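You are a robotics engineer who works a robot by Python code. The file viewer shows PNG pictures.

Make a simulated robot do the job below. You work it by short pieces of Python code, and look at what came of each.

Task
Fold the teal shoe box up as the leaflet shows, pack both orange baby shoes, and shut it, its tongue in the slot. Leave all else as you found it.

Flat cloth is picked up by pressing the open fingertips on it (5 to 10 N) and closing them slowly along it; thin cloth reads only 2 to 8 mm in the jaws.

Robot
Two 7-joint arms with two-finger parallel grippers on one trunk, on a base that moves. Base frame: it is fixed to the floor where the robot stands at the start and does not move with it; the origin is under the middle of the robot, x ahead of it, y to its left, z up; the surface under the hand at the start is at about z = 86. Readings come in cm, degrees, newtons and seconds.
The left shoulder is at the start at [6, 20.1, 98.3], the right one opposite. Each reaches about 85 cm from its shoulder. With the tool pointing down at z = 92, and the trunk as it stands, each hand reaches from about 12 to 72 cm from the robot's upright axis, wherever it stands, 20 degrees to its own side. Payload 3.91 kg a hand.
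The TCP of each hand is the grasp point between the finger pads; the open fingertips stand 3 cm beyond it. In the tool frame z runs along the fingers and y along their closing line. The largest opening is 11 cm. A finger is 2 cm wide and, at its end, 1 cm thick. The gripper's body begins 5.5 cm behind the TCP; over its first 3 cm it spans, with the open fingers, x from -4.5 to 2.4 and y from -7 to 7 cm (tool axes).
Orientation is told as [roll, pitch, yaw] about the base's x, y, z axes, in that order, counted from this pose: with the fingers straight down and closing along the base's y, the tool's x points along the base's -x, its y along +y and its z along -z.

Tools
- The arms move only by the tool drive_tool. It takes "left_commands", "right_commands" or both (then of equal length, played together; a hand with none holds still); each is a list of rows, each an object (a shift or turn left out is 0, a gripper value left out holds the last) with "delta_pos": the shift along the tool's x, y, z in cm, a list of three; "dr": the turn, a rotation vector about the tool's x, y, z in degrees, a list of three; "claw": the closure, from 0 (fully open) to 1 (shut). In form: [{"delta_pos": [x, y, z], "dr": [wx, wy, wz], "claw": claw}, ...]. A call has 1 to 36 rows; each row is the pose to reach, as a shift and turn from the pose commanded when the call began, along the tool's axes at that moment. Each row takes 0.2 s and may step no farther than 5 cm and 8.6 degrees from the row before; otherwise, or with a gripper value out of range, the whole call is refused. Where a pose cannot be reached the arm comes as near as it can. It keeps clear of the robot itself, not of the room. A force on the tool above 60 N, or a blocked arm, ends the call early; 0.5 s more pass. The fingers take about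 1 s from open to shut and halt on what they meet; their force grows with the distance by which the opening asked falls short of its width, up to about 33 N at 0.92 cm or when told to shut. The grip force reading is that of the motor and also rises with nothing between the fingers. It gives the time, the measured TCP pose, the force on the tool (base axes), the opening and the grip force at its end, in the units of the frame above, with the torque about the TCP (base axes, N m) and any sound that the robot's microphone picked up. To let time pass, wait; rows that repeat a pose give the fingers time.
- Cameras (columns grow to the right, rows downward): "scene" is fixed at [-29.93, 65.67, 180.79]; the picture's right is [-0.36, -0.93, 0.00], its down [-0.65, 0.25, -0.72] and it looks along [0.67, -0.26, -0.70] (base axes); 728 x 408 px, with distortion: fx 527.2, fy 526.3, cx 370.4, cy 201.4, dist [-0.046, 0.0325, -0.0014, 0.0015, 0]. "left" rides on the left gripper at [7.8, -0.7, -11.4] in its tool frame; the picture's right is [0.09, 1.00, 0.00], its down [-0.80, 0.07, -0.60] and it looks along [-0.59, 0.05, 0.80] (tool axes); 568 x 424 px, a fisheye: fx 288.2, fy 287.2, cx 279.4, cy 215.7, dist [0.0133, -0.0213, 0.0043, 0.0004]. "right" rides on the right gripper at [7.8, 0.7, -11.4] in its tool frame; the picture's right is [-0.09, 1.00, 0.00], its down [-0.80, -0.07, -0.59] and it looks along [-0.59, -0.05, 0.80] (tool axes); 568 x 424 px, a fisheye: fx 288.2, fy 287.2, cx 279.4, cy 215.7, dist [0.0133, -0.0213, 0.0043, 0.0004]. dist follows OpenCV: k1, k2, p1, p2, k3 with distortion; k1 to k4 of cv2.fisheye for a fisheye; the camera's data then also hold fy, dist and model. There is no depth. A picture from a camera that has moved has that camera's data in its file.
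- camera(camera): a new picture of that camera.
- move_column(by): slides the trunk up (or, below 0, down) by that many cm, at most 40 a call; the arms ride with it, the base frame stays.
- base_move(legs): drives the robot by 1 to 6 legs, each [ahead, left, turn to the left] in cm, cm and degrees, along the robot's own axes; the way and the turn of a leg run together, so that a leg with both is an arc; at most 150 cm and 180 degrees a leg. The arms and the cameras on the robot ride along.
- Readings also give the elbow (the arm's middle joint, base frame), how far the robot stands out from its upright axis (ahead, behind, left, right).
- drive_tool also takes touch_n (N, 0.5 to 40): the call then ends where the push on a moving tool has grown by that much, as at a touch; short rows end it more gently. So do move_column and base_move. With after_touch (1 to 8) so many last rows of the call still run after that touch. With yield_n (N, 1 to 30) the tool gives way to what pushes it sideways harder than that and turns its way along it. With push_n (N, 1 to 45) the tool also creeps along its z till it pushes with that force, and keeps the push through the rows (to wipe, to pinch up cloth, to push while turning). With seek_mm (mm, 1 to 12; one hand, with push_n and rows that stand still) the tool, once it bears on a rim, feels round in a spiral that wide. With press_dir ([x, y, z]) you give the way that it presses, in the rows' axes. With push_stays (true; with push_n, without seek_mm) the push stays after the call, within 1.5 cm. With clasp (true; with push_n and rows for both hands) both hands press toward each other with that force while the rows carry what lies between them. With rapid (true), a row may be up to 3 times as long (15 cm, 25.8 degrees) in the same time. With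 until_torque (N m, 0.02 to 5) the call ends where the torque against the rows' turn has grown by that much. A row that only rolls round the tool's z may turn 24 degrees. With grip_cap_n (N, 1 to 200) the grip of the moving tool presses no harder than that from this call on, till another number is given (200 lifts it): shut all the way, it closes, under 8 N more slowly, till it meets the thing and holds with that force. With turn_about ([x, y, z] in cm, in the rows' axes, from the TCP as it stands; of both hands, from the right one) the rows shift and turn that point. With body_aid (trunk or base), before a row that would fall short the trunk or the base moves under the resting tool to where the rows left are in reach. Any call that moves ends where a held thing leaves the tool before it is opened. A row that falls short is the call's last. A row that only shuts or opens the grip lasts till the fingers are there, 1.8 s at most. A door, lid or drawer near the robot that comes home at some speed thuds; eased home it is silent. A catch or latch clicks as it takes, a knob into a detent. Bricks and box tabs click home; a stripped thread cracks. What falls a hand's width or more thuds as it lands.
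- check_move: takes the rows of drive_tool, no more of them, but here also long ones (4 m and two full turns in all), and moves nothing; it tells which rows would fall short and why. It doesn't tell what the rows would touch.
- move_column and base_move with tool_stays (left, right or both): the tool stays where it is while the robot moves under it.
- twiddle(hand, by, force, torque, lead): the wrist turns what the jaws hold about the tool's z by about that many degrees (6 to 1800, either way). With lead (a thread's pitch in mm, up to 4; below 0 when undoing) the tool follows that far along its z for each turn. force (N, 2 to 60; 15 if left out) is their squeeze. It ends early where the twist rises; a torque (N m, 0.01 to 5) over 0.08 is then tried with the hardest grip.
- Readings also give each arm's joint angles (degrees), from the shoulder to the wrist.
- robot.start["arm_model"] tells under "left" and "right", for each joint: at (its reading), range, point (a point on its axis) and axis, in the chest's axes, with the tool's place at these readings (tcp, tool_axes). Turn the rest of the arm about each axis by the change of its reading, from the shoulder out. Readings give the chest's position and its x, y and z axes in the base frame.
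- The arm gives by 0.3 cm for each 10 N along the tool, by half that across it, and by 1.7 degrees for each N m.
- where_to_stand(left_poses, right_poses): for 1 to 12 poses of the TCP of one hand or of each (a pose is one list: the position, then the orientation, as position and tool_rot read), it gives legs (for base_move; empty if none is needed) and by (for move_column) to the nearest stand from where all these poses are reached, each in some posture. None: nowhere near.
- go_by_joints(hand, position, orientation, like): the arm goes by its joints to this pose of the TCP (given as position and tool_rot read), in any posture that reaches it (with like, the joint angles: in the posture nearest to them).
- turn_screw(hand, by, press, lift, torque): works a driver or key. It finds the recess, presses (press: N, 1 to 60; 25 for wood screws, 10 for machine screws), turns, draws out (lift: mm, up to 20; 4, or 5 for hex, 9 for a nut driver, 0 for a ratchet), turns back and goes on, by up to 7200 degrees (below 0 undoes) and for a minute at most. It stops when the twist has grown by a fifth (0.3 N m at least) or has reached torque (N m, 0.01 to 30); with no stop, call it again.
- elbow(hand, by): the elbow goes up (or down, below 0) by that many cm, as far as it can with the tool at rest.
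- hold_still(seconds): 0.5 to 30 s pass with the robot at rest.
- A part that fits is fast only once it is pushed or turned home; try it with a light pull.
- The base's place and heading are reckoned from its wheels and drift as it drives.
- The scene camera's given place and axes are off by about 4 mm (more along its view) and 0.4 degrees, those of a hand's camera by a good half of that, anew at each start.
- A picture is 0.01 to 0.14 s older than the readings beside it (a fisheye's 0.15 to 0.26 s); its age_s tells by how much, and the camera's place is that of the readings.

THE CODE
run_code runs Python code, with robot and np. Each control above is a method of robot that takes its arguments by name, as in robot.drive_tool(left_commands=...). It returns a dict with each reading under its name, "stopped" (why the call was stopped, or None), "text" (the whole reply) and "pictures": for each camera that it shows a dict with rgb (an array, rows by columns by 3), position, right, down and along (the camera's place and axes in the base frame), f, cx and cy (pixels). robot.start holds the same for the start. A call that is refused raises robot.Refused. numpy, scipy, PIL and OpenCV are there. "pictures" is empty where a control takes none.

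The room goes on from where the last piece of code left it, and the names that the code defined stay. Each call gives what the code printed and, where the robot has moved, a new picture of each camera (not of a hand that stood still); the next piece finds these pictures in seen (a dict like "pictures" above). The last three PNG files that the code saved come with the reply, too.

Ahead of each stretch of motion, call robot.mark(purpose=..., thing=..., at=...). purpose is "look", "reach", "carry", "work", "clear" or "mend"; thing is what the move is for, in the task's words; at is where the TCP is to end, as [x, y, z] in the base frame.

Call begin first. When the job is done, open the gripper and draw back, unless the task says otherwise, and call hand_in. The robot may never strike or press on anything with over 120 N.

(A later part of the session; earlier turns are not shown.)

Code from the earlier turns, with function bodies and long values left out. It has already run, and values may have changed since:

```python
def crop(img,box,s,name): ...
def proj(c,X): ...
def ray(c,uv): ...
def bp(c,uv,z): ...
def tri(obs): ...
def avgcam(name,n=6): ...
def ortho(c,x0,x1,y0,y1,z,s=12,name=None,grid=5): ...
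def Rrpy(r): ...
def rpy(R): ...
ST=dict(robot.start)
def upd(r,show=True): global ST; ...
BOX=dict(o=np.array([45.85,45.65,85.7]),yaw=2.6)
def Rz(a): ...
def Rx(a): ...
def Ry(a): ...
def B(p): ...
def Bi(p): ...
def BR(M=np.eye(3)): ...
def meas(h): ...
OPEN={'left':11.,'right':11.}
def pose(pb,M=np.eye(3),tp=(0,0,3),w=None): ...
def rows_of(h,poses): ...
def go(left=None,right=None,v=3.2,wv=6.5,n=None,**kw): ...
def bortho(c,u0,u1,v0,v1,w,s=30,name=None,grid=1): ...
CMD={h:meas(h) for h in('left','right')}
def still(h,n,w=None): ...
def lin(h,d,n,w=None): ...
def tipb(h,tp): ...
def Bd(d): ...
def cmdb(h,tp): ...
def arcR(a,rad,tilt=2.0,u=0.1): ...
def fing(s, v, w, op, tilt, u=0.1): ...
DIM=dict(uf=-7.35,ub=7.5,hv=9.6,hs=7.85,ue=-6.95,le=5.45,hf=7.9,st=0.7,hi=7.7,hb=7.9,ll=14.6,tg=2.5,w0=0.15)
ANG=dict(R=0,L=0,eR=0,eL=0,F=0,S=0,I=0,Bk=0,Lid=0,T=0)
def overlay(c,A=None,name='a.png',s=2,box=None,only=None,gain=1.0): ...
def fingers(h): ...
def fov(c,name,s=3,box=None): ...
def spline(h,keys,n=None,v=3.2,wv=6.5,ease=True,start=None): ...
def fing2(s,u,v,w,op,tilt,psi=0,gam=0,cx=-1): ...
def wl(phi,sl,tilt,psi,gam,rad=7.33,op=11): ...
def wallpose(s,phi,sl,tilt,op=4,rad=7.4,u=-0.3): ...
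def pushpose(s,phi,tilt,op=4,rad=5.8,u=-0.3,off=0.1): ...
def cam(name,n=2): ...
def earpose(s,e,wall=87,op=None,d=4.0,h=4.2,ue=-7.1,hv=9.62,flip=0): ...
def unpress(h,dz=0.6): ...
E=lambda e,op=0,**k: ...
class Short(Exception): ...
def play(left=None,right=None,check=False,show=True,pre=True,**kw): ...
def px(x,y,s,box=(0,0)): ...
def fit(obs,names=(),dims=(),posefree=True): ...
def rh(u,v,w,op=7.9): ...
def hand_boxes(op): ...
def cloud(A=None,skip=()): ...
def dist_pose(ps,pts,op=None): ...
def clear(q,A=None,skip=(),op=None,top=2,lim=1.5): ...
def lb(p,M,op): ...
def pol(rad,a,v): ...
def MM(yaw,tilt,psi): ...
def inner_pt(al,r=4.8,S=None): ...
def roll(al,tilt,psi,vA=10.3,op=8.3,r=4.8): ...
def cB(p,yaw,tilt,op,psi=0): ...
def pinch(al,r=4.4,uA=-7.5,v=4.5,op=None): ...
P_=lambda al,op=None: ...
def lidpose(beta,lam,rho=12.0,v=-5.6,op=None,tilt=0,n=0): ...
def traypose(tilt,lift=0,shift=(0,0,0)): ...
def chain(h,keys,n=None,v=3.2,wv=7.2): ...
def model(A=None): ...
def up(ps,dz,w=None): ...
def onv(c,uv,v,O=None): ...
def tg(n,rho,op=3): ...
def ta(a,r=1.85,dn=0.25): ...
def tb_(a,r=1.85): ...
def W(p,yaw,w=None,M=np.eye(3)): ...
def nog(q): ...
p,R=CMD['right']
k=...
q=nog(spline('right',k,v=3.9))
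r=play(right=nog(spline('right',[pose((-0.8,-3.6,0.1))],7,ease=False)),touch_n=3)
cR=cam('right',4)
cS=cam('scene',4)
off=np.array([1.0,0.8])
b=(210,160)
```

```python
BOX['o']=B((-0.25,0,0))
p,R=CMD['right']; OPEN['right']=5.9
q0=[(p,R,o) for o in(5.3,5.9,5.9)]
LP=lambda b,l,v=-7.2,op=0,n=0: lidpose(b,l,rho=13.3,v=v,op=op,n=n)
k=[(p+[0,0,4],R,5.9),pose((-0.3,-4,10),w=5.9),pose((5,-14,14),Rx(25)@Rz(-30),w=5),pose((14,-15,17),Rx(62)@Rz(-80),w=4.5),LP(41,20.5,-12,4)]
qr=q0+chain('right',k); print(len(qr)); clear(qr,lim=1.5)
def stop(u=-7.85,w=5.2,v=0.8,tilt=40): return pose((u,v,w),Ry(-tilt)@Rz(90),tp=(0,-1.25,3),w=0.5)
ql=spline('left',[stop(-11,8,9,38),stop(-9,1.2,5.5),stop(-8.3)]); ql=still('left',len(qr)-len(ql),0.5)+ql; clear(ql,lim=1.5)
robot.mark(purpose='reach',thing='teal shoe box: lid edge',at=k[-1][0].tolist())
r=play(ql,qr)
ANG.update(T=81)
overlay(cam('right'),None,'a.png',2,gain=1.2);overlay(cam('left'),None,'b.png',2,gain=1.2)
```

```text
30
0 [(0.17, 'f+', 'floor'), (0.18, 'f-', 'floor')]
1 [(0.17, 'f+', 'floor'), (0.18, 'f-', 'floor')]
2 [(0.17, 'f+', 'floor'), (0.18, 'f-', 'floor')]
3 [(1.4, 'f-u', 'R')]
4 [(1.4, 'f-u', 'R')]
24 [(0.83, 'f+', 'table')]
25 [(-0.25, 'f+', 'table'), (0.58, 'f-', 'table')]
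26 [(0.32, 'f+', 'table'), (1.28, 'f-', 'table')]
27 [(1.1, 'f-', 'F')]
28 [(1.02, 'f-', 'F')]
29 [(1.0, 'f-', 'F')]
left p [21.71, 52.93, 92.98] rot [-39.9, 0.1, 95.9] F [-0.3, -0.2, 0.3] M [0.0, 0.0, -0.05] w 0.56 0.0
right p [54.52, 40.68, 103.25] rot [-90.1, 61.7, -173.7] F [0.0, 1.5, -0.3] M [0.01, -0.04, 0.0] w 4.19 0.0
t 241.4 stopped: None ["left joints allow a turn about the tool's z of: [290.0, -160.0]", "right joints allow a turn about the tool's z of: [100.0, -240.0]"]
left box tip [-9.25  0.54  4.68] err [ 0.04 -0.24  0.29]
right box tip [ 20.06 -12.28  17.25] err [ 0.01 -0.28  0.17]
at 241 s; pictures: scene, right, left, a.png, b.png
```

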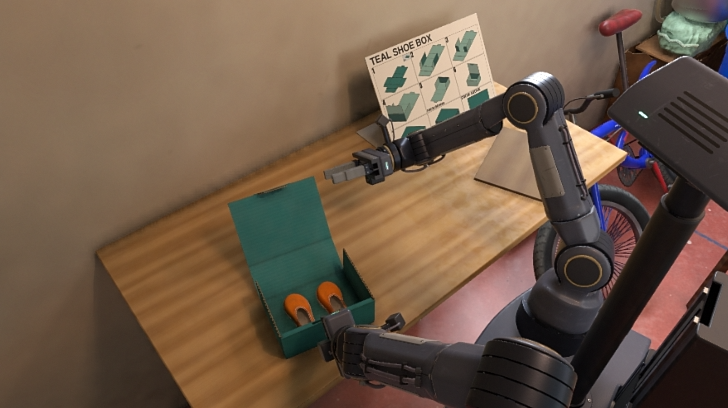

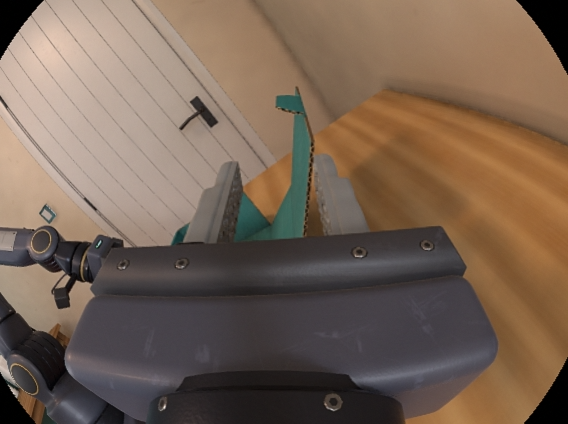

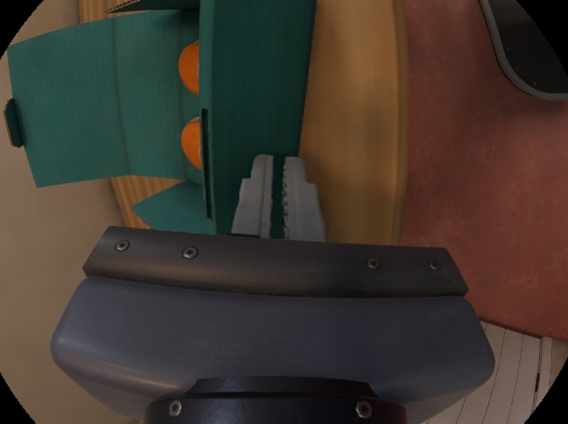

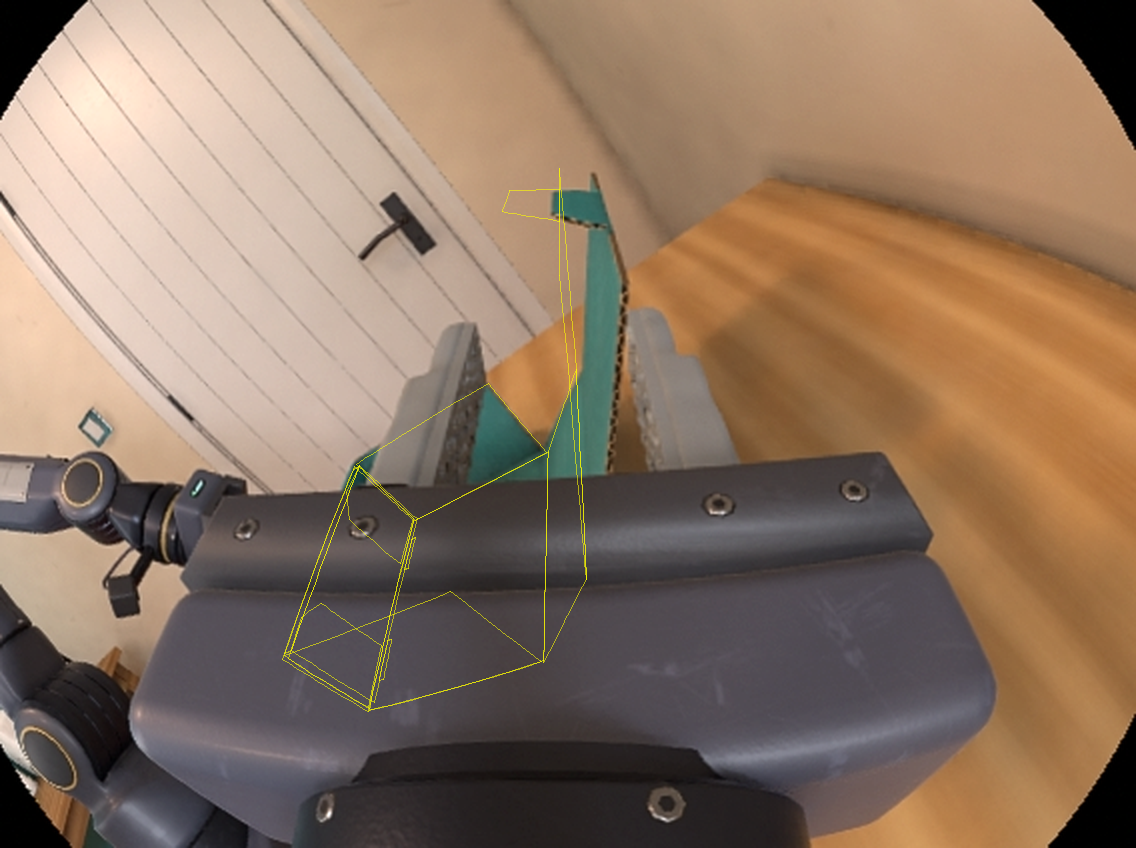

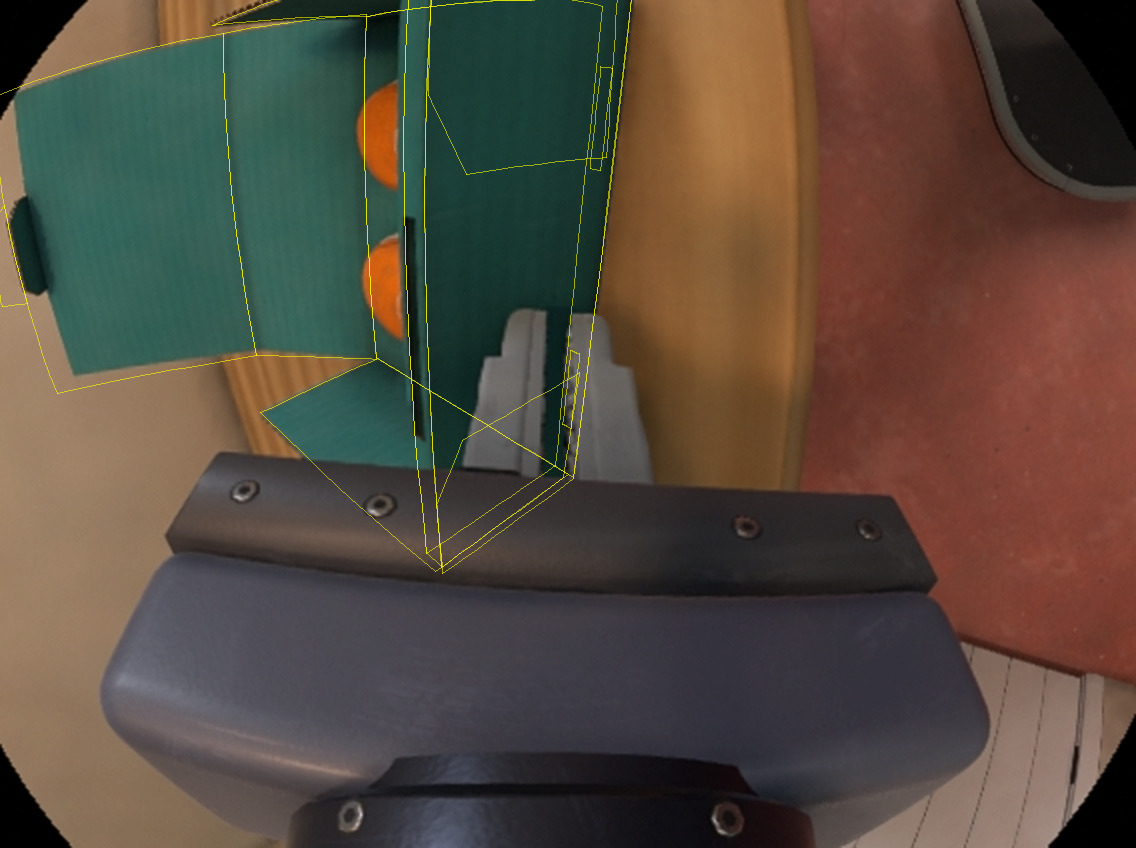

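```python
cR=cam('right',3);cL=cam('left',3); DIM['ll']=14.95
fit([(cR,lambda m:m['Lid'][3],px(627,285,2)),(cR,lambda m:m['Lid'][2],px(593,173,2)),(cR,lambda m:m['Lid'][1],px(583,371,2)),(cR,lambda m:m['L'][2],px(487,383,2)),
(cL,lambda m:m['Lid'][3],px(14,91,2)),(cL,lambda m:m['Lid'][2],px(73,376,2)),(cL,lambda m:m['L'][2],px(262,410,2)),(cL,lambda m:m['L'][1],px(376,360,2)),(cL,lambda m:m['R'][2],px(213,21,2))],('Bk','Lid'),posefree=False)
DIM['ll']=14.8
b0,l0=ANG['Bk'],ANG['Lid']
path=[(b0,l0+3),(b0-0.5,l0+9),(37,33),(35,42),(32.5,51),(29.5,60),(26,69),(22.5,78),(19,87),(15.5,96),(12,104),(8.5,112),(5.5,119),(3,125),(2,128),(1.5,129.5)]
qo=[LP(b,l) for b,l in path]
path2=[(4,127),(10,120),(18,112),(27,104),(36,97),(45,91),(54,86),(62,83),(69,81.5),(75,81),(79,81.5),(82,82),(83,82.5)]
qc=[LP(b,l) for b,l in path2]
clear([(a,b,0.25) for a,b,_ in qo+qc],skip=('Lid','T','Bk'),lim=2)
play(right=[LP(b0,l0)]+qo+qc+[LP(88,87)],check=True);
```

```text
{'o': array([32.88, 53.62, 86.  ]), 'yaw': np.float64(6.423368269312727)} {'Bk': np.float64(33.5), 'Lid': np.float64(23.5)} {}
[[0.5, -2.1], [0.5, -1.1], [3.4, 1.2], [0.5, 0.1], [-1.5, 1.2], [-1.3, 0.3], [-0.5, 1.4], [0.9, -0.8], [-0.0, 2.2]]
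12 [(1.95, 'f-u', 'R')]
13 [(1.14, 'f-u', 'R'), (1.44, 'f-', 'R')]
14 [(0.77, 'f-u', 'R'), (1.0, 'f-', 'R')]
15 [(0.65, 'f-u', 'R'), (0.78, 'f-', 'R')]
16 [(0.87, 'f-u', 'R'), (1.13, 'f-', 'R')]
17 [(1.74, 'f-u', 'R')]
27 [(1.74, 'f-u', 'R')]
28 [(1.46, 'f-u', 'R'), (1.96, 'f-', 'R')]
every row is in reach
at 241 s; pictures: scene
```

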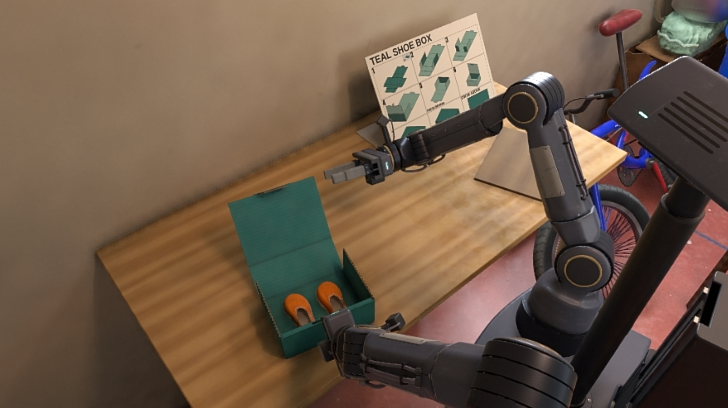

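```python
DIM['w0']=0.14; DIM['hs']=7.95; DIM['hf']=7.85
fit([(cR,lambda m:m['Lid'][3],px(627,285,2)),(cR,lambda m:m['Lid'][2],px(593,173,2)),(cR,lambda m:m['Lid'][1],px(583,371,2)),(cR,lambda m:m['L'][2],px(487,383,2)),
(cL,lambda m:m['Lid'][3],px(14,91,2)),(cL,lambda m:m['Lid'][2],px(73,376,2)),(cL,lambda m:m['Lid'][1],px(260,352,2)),(cL,lambda m:m['L'][2],px(262,410,2)),(cL,lambda m:m['L'][1],px(376,360,2)),(cL,lambda m:m['R'][2],px(213,21,2))],('Bk','Lid'),('ll','hb'),posefree=False)
crop((cL['rgb']*1.4).clip(0,255).astype(np.uint8),(0,0,260,240),4.5,'a.png')
```

```text
{'o': array([32.88, 53.62, 86.  ]), 'yaw': np.float64(6.423368269312727)} {'Bk': np.float64(38.1), 'Lid': np.float64(16.9)} {'ll': np.float64(14.57), 'hb': np.float64(8.08)}
[[0.1, 0.4], [0.4, 0.2], [-0.1, -0.1], [0.6, 0.2], [-0.5, 0.8], [-0.4, 0.2], [0.0, -0.2], [-0.3, 1.3], [1.7, -1.1], [0.3, 2.1]]
at 241 s; pictures: a.png
```

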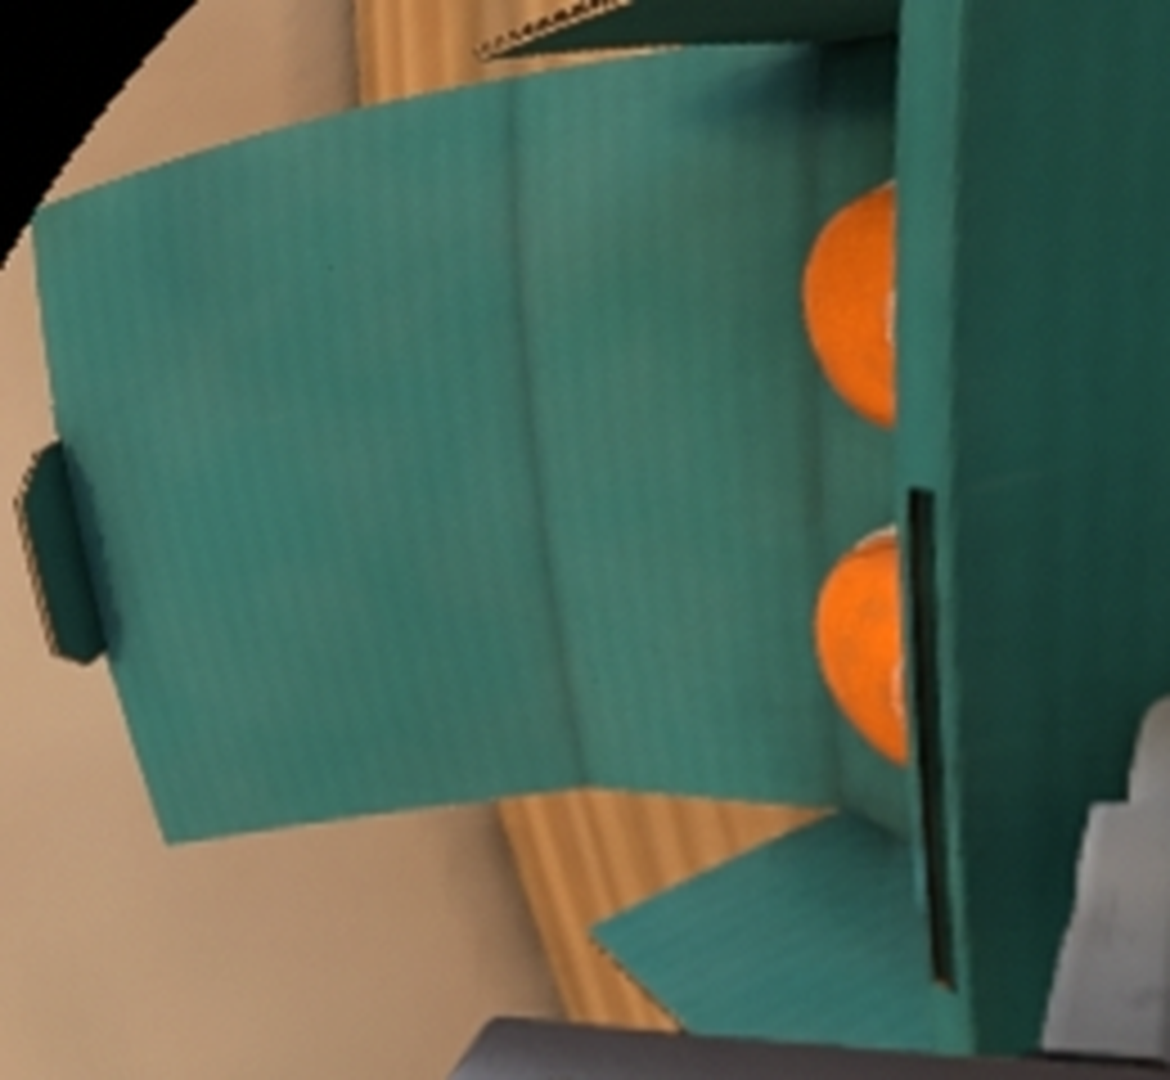

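```python
CMD={h:meas(h) for h in('left','right')}
LP=lambda b,l,v=-7.45,op=0,n=0: lidpose(b,l,rho=13.2,v=v,op=op,n=n)
b0,l0=ANG['Bk'],ANG['Lid']
q=spline('right',[LP(b0,l0,-10.3,3.5),LP(b0,l0,op=2)],v=2); q+=[up(q[-1],0,o) for o in(1,0,0)]
ql=spline('left',[stop(-7.95,5.2,0.8)],len(q))
robot.mark(purpose='reach',thing='teal shoe box: lid edge',at=q[-1][0].tolist())
r=play(ql,q,grip_cap_n=28)
path=[(38,19),(37.5,25),(36.5,33),(34.5,42),(32,51),(29.5,60),(26,69),(22.5,78),(19,87),(15.5,96),(12,104),(8.5,112),(5.5,119),(3,125),(2,128.5),(1.5,130.5)]
qo=[LP(b,l) for b,l in path]
robot.mark(purpose='work',thing='teal shoe box: crease the lid',at=qo[-1][0].tolist())
r=play(right=qo)
r=upd(robot.hold_still(seconds=3))
ANG.update(Bk=1.5,Lid=130.5)
overlay(cam('right'),None,'a.png',2,gain=1.2);overlay(cam('left'),None,'b.png',2,gain=1.2)
```

```text
left p [21.96, 53.29, 92.52] rot [-39.8, 0.0, 96.3] F [0.8, 0.9, 0.4] M [0.0, -0.02, 0.01] w 0.56 0.0
right p [55.6, 45.87, 101.94] rot [-89.9, 55.1, -173.6] F [0.8, -0.4, 0.0] M [-0.01, -0.08, -0.06] w 0.19 32.9
t 244.1 stopped: None ["left joints allow a turn about the tool's z of: [290.0, -160.0]", "right joints allow a turn about the tool's z of: [90.0, -290.0]"]
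left box tip [-8.96  0.89  4.22] err [-0.06  0.09 -0.17]
right box tip [21.72 -7.25 15.94] err [ 0.07  0.21 -0.01]
left p [21.94, 53.29, 92.51] rot [-39.8, 0.1, 96.3] F [-0.5, 0.4, -0.1] M [0.0, 0.02, -0.01] w 0.56 0.1
right p [40.88, 44.16, 96.18] rot [89.9, 47.8, 6.5] F [-0.1, 1.9, 1.2] M [0.05, -0.03, 0.01] w 0.19 32.3
t 247.8 stopped: None ["right joints allow a turn about the tool's z of: [210.0, -190.0]"]
right box tip [ 6.89 -7.3  10.18] err [-0.07  0.15  0.02]
left p [21.94, 53.3, 92.51] rot [-39.8, 0.1, 96.3] F [0.3, 0.4, 0.1] M [0.02, 0.01, -0.02] w 0.56 0.1
right p [40.94, 43.94, 96.38] rot [89.8, 47.8, 6.4] F [-0.7, 0.1, 0.6] M [0.04, -0.05, -0.03] w 0.19 32.8
t 250.8 stopped: None []
at 251 s; pictures: scene, right, left, a.png, b.png
```

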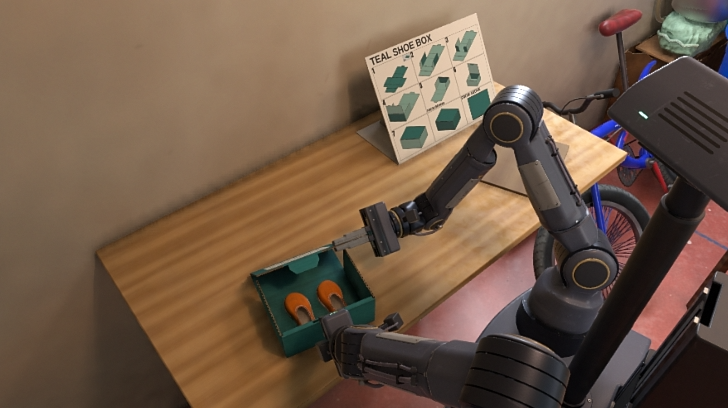

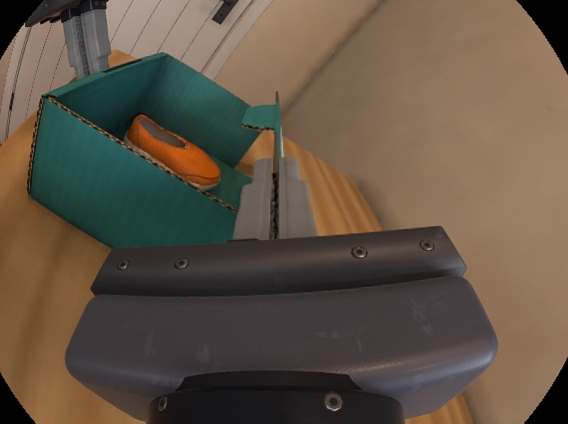

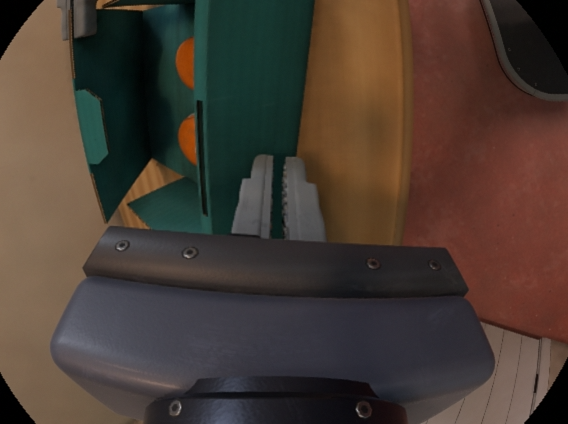

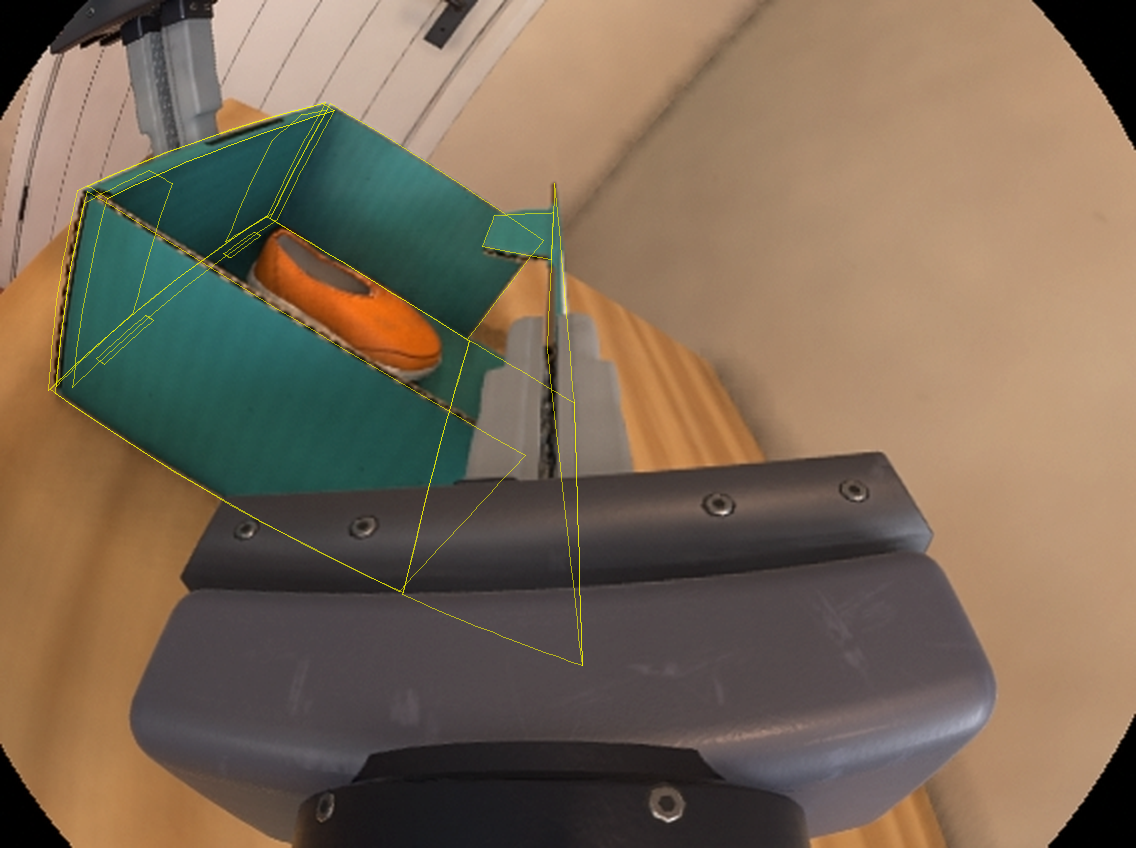

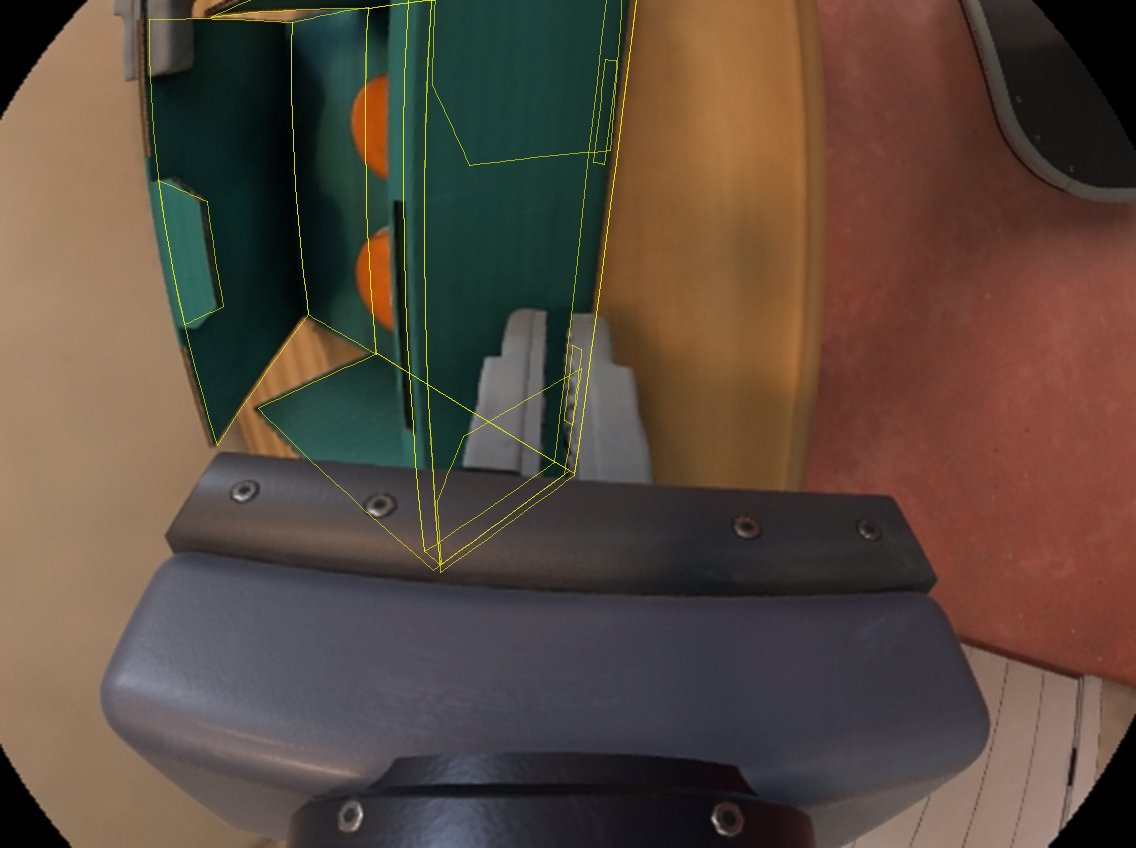

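```python
path2=[(4,128),(10,121),(18,113),(27,105),(36,98),(45,92),(54,87),(62,83.5),(69,81.5),(75,80.5),(80,80.7),(83.3,81.4),(85,82),(85,82),(85,82)]
qc=[LP(b,l) for b,l in path2]
robot.mark(purpose='work',thing='teal shoe box: shut the lid, tongue into the slot',at=LP(89,86)[0].tolist())
r=play(right=qc)
ANG.update(Bk=85,Lid=82)
def two():
    global cR,cL
    cR=cam('right',4);cL=cam('left',4)
    crop((cR['rgb']*1.4).clip(0,255).astype(np.uint8),(170,70,320,200),8,'a.png'); crop((cL['rgb']*1.4).clip(0,255).astype(np.uint8),(120,50,300,240),6,'b.png')
two(); overlay(cL,None,'c.png',2,gain=1.2)
```

```text
left p [21.91, 53.36, 92.55] rot [-39.8, 0.1, 96.3] F [-0.2, -1.9, 0.2] M [-0.02, 0.02, -0.04] w 0.55 0.1
right p [29.48, 42.87, 97.26] rot [90.0, 13.3, 6.6] F [0.9, 1.4, -0.4] M [-0.01, -0.03, -0.17] w 0.19 32.8
t 254.5 stopped: None ["right joints allow a turn about the tool's z of: [310.0, -150.0]"]
right box tip [-4.59 -7.3  11.26] err [-0.14  0.13  0.1 ]
at 255 s; pictures: scene, right, a.png, b.png, c.png
```

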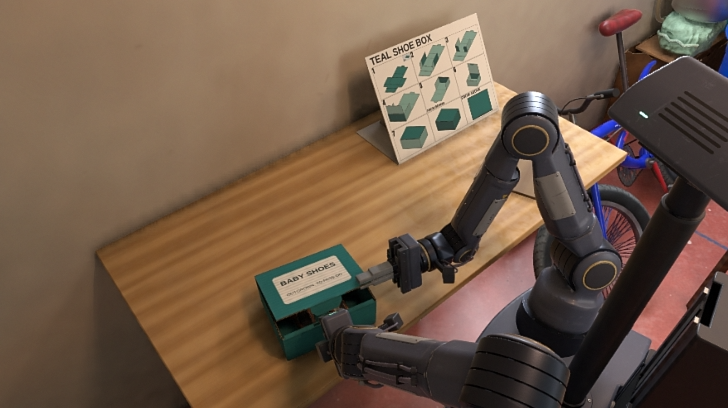

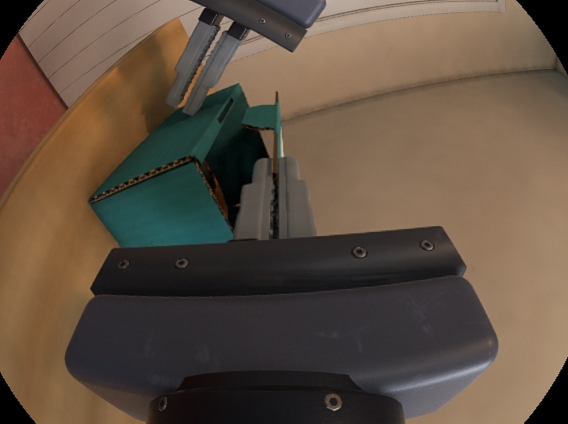

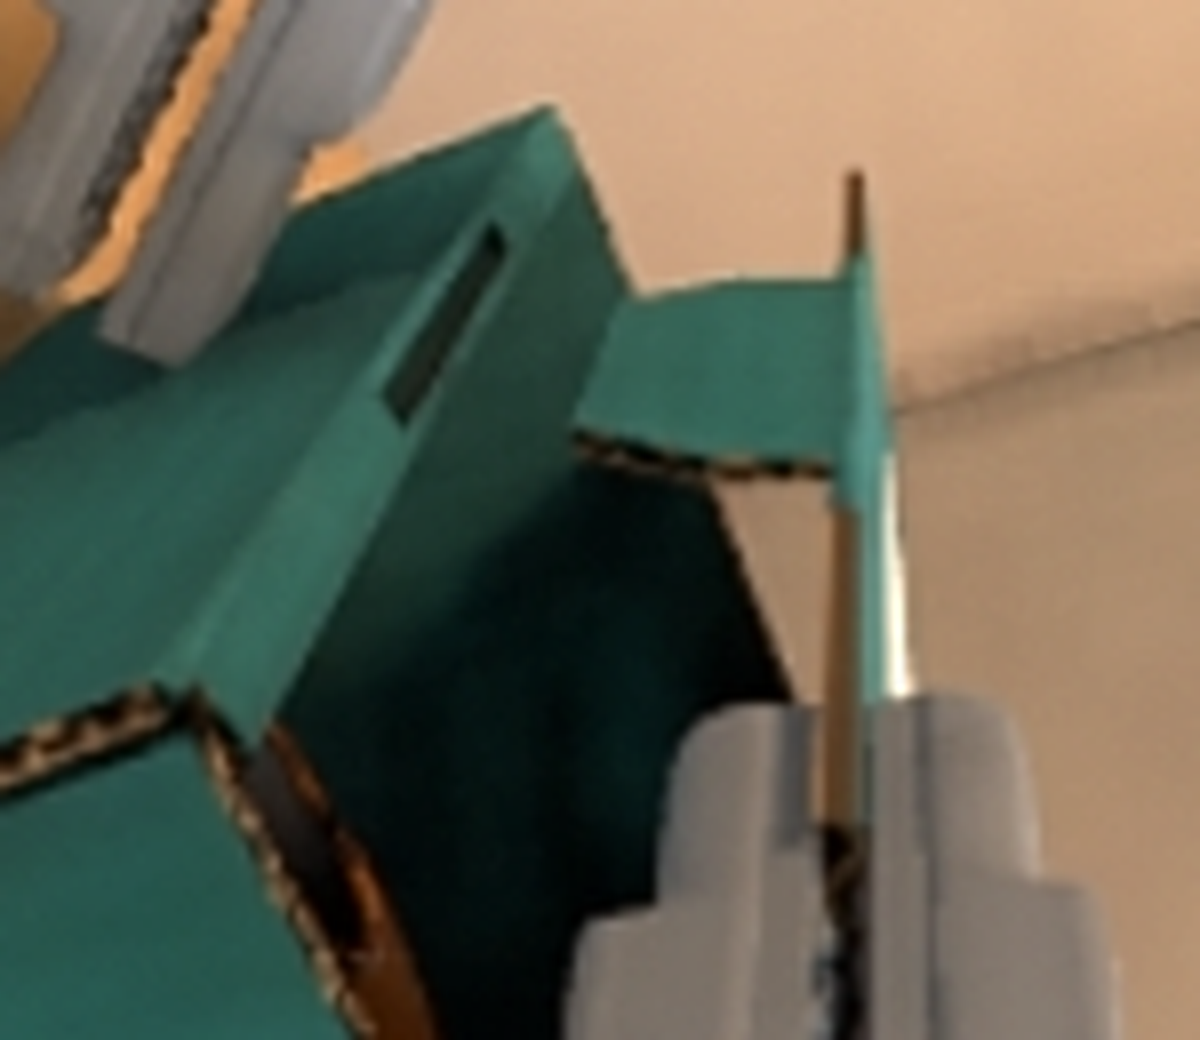

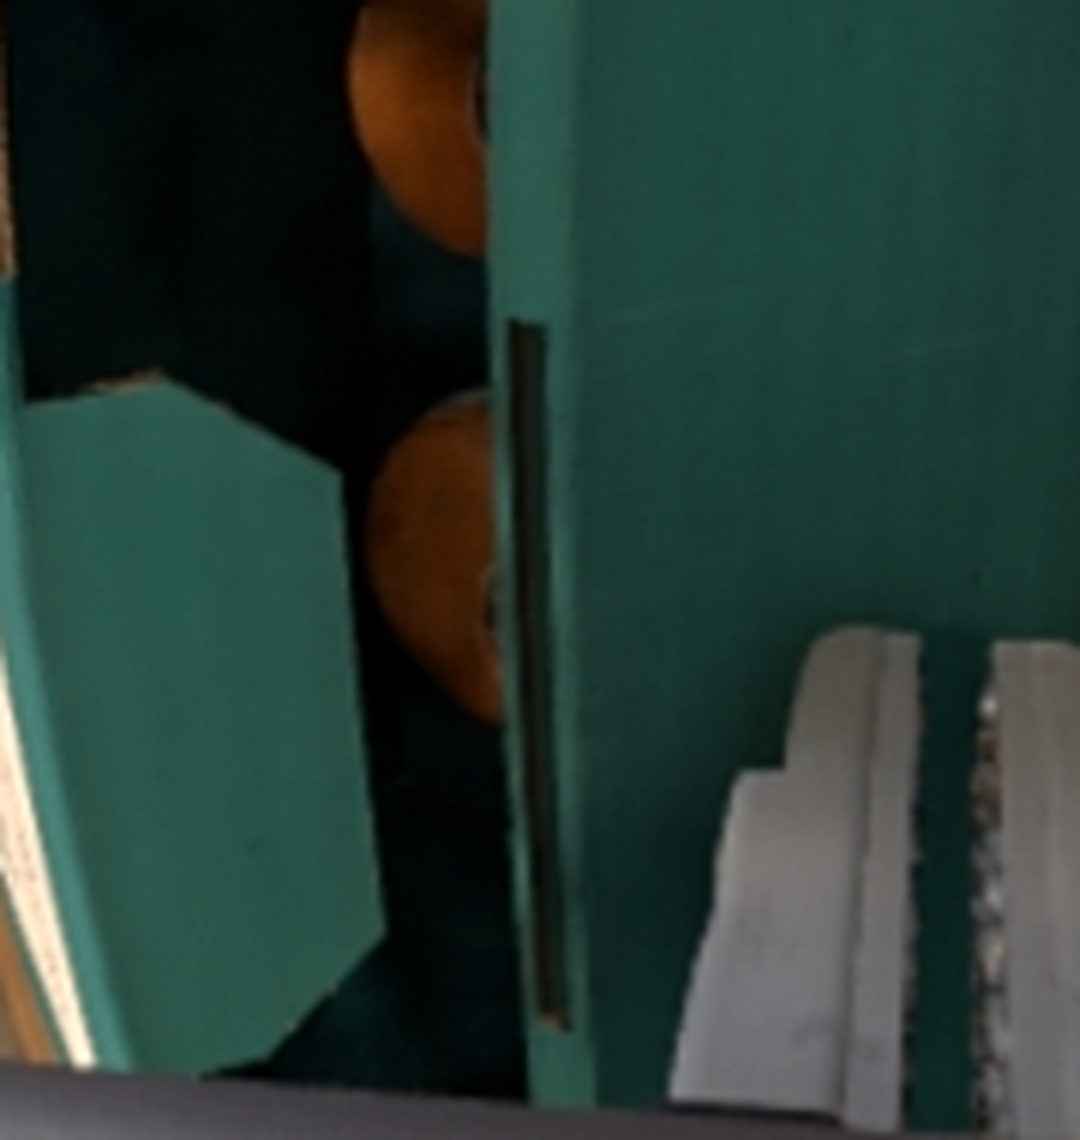

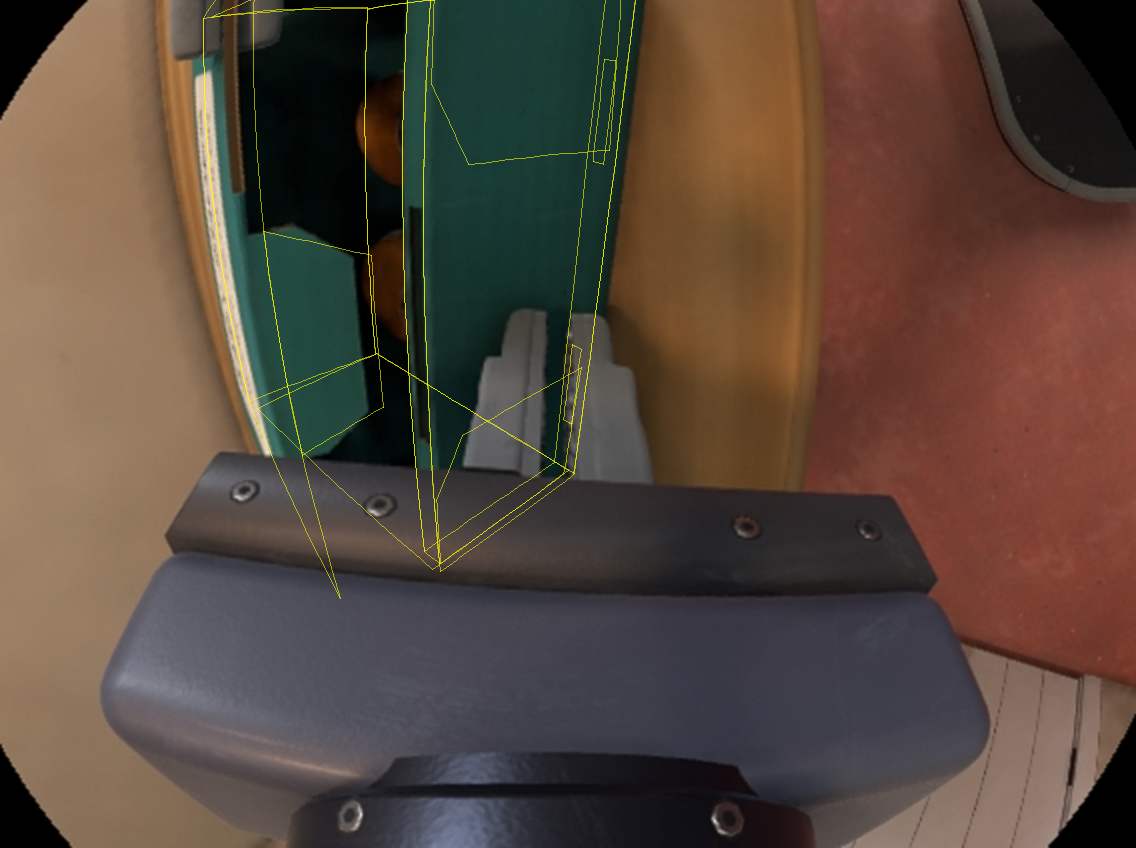

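```python
def T2(a,b):
    X,e=tri([(cR,px(*a,8,(170,70))),(cL,px(*b,6,(120,50)))]); print(Bi(X),e); return Bi(X)
s1=T2((396,412),(527,321)); s2=T2((497,237),(555,1025)); t1=T2((572,428),(341,471)); t2=T2((628,297),(385,930)); t3=T2((835,458),(22,405))
print((s1+s2)/2,(t1+t2)/2)
```

```text
[-7.82 -3.51  8.54] [array([0.9, 0.2]), array([ 1.5, -0.2])]
[-7.8   3.17  8.41] [array([1.4, 0.2]), array([ 2.2, -0.4])]
[-6.85 -2.34  9.63] [array([1.2, 0.1]), array([ 1.8, -0.3])]
[-6.94  1.91  9.71] [array([0.7, 0.1]), array([ 1.1, -0.2])]
[-6.13 -3.33 11.89] [array([1.6, 0. ]), array([ 2.4, -0.5])]
[-7.81 -0.17  8.47] [-6.9  -0.21  9.67]
at 255 s; pictures: none, as the robot has not moved
```

```python
LT_=lambda b,th,**k: LP(b,th-b,**k)
r=play(right=[LT_(87,167.6),LT_(89.5,168.5),LT_(91.5,169.5),LT_(92.2,170.2),LT_(92.2,170.2),LT_(92.2,170.2)])
two()
```

```text
left p [21.9, 53.4, 92.55] rot [-39.8, 0.1, 96.3] F [-1.0, 0.9, 0.5] M [0.01, 0.03, 0.0] w 0.55 0.1
right p [28.47, 42.76, 96.52] rot [90.0, 9.9, 6.5] F [2.1, 0.4, 0.8] M [0.03, -0.12, -0.1] w 0.19 33.2
t 255.8 stopped: None ["right joints allow a turn about the tool's z of: [320.0, -150.0]"]
right box tip [-5.6  -7.3  10.52] err [0.01 0.15 0.06]
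at 256 s; pictures: scene, right, a.png, b.png
```

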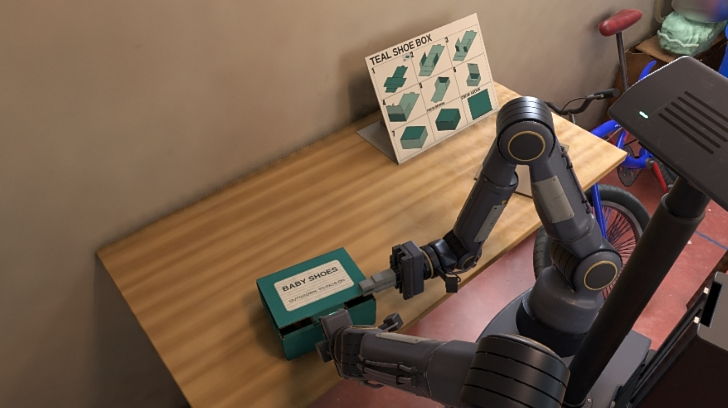

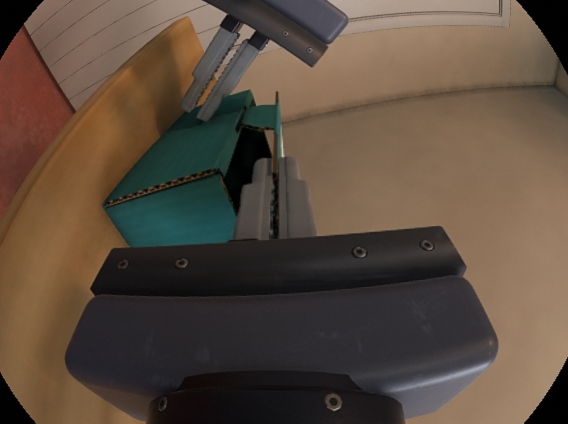

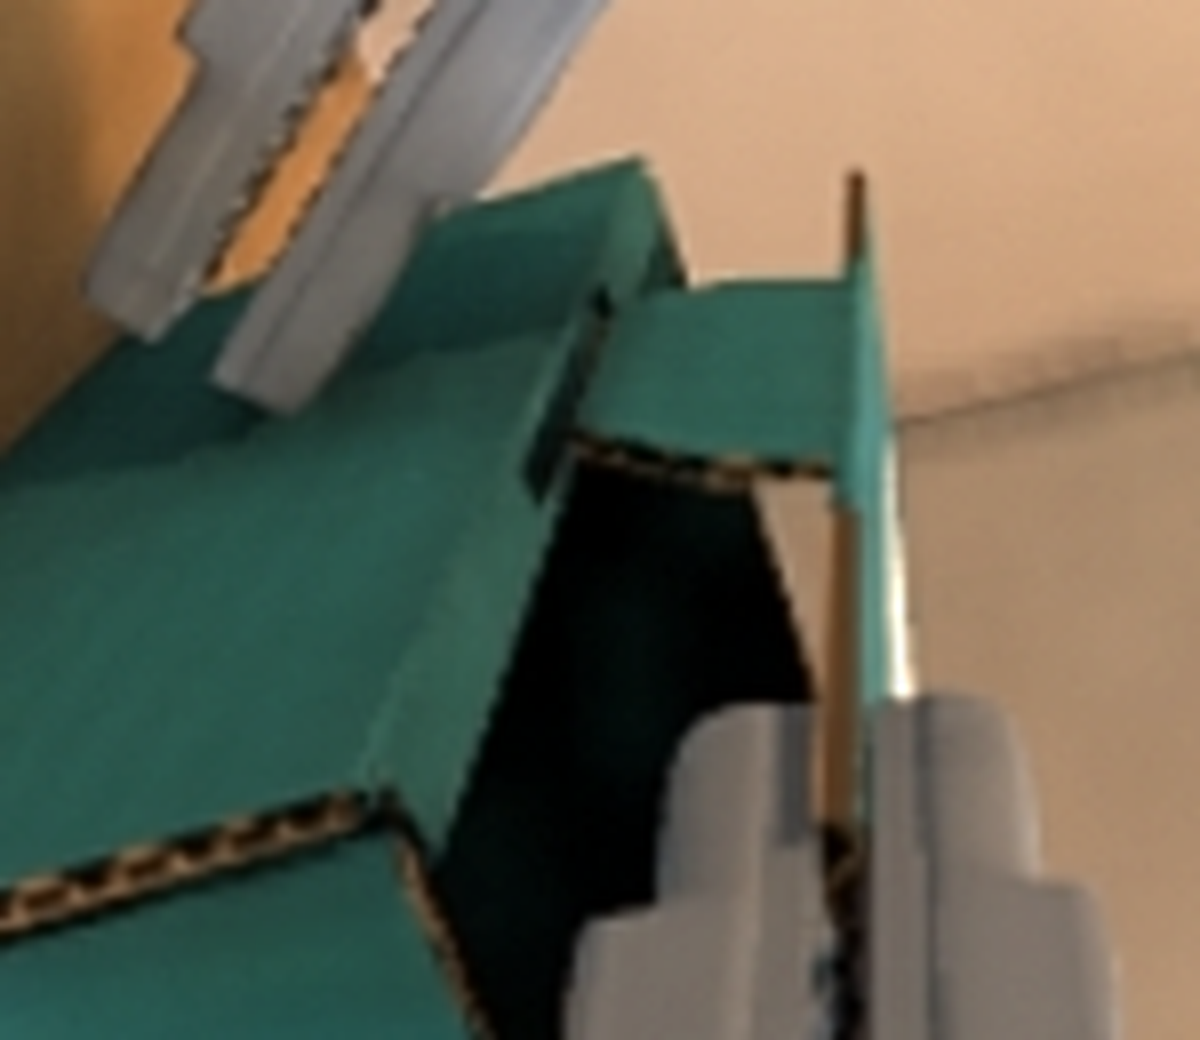

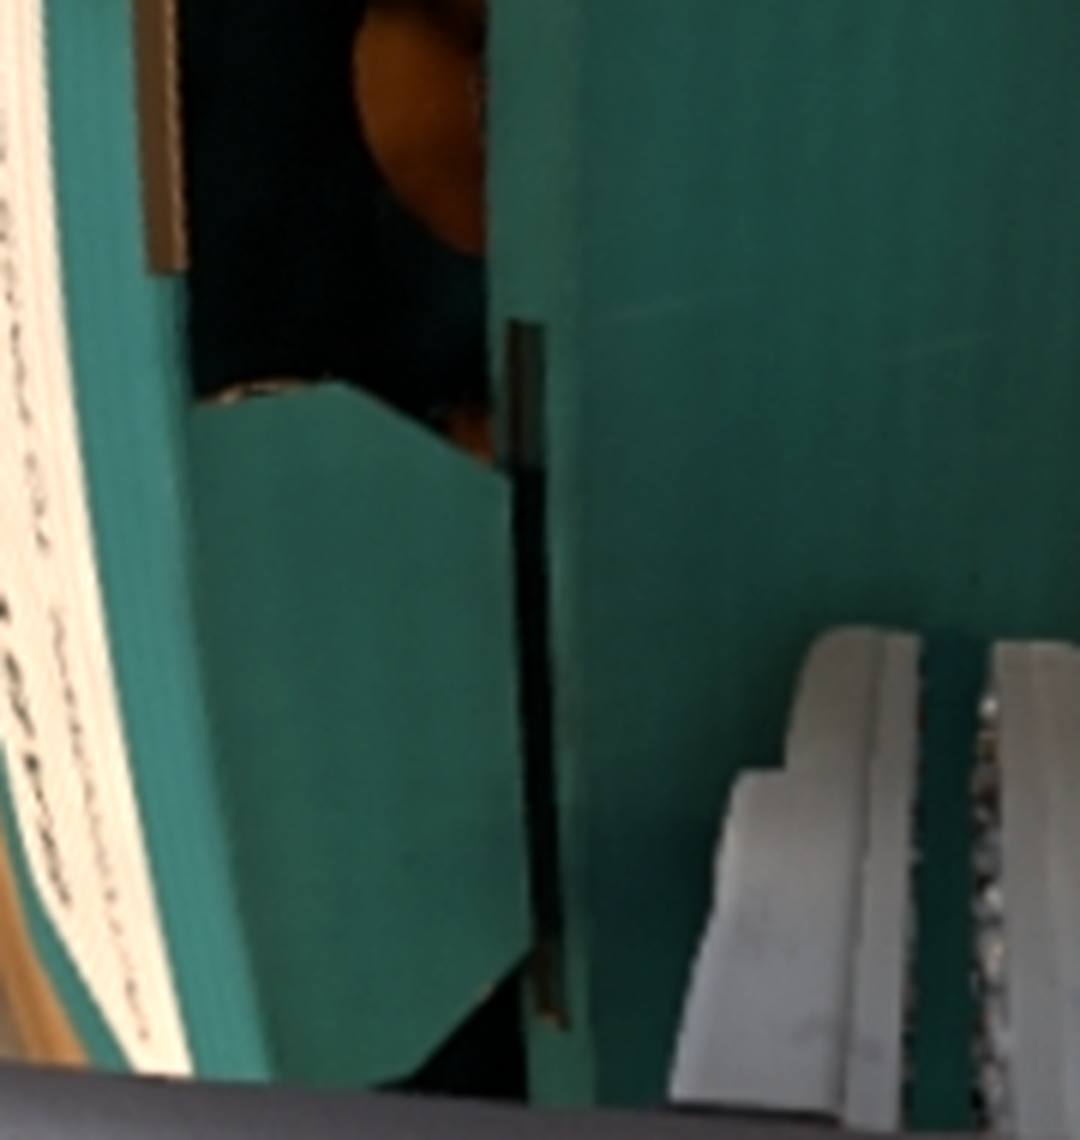

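```python
s1=T2((531,487),(526,321)); s2=T2((606,296),(554,1025)); t1=T2((572,428),(512,480)); t2=T2((628,297),(532,945)); t3=T2((835,458),(192,408))
print((s1+s2)/2,(t1+t2)/2)
```

```text
[-7.68 -3.41  8.43] [array([1.2, 0.4]), array([ 1.8, -0.1])]
[-7.59  3.42  8.3 ] [array([1.1, 0.4]), array([ 1.7, -0.1])]
[-7.75 -2.18  8.65] [array([1. , 0.3]), array([ 1.5, -0.1])]
[-7.82  2.17  8.72] [array([0.6, 0.2]), array([ 1. , -0.1])]
[-7.16 -3.2  10.98] [array([1.8, 0.4]), array([ 2.8, -0.2])]
[-7.64  0.01  8.37] [-7.79 -0.    8.69]
at 256 s; pictures: none, as the robot has not moved
```

```python
r=play(right=[LT_(92.2,171.1),LT_(92.2,172),LT_(92.5,172.9),LT_(93,173.8),LT_(93.5,174.6),LT_(93.7,175.1),LT_(93.7,175.1)],touch_n=6)
two()
```

```text
left p [21.88, 53.38, 92.54] rot [-39.8, 0.1, 96.3] F [-1.8, 0.3, -0.3] M [0.01, 0.02, -0.02] w 0.55 0.0
right p [28.27, 42.7, 96.29] rot [90.0, 8.0, 6.5] F [2.1, 0.1, 0.1] M [-0.08, -0.01, -0.23] w 0.19 33.0
t 257.1 stopped: stopped in row 4 (right hand): the force on the tool changed by as much as was asked; the commanded pose now lies on the row's line, as far along as the tool got ["right joints allow a turn about the tool's z of: [320.0, -140.0]", "stopped in row 4 (right hand): the force on the tool changed by as much as was asked; the commanded pose now lies on the row's line, as far along as the tool got"]
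right box tip [-5.8  -7.34 10.29] err [0.16 0.13 0.96]
at 257 s; pictures: scene, right, a.png, b.png
```

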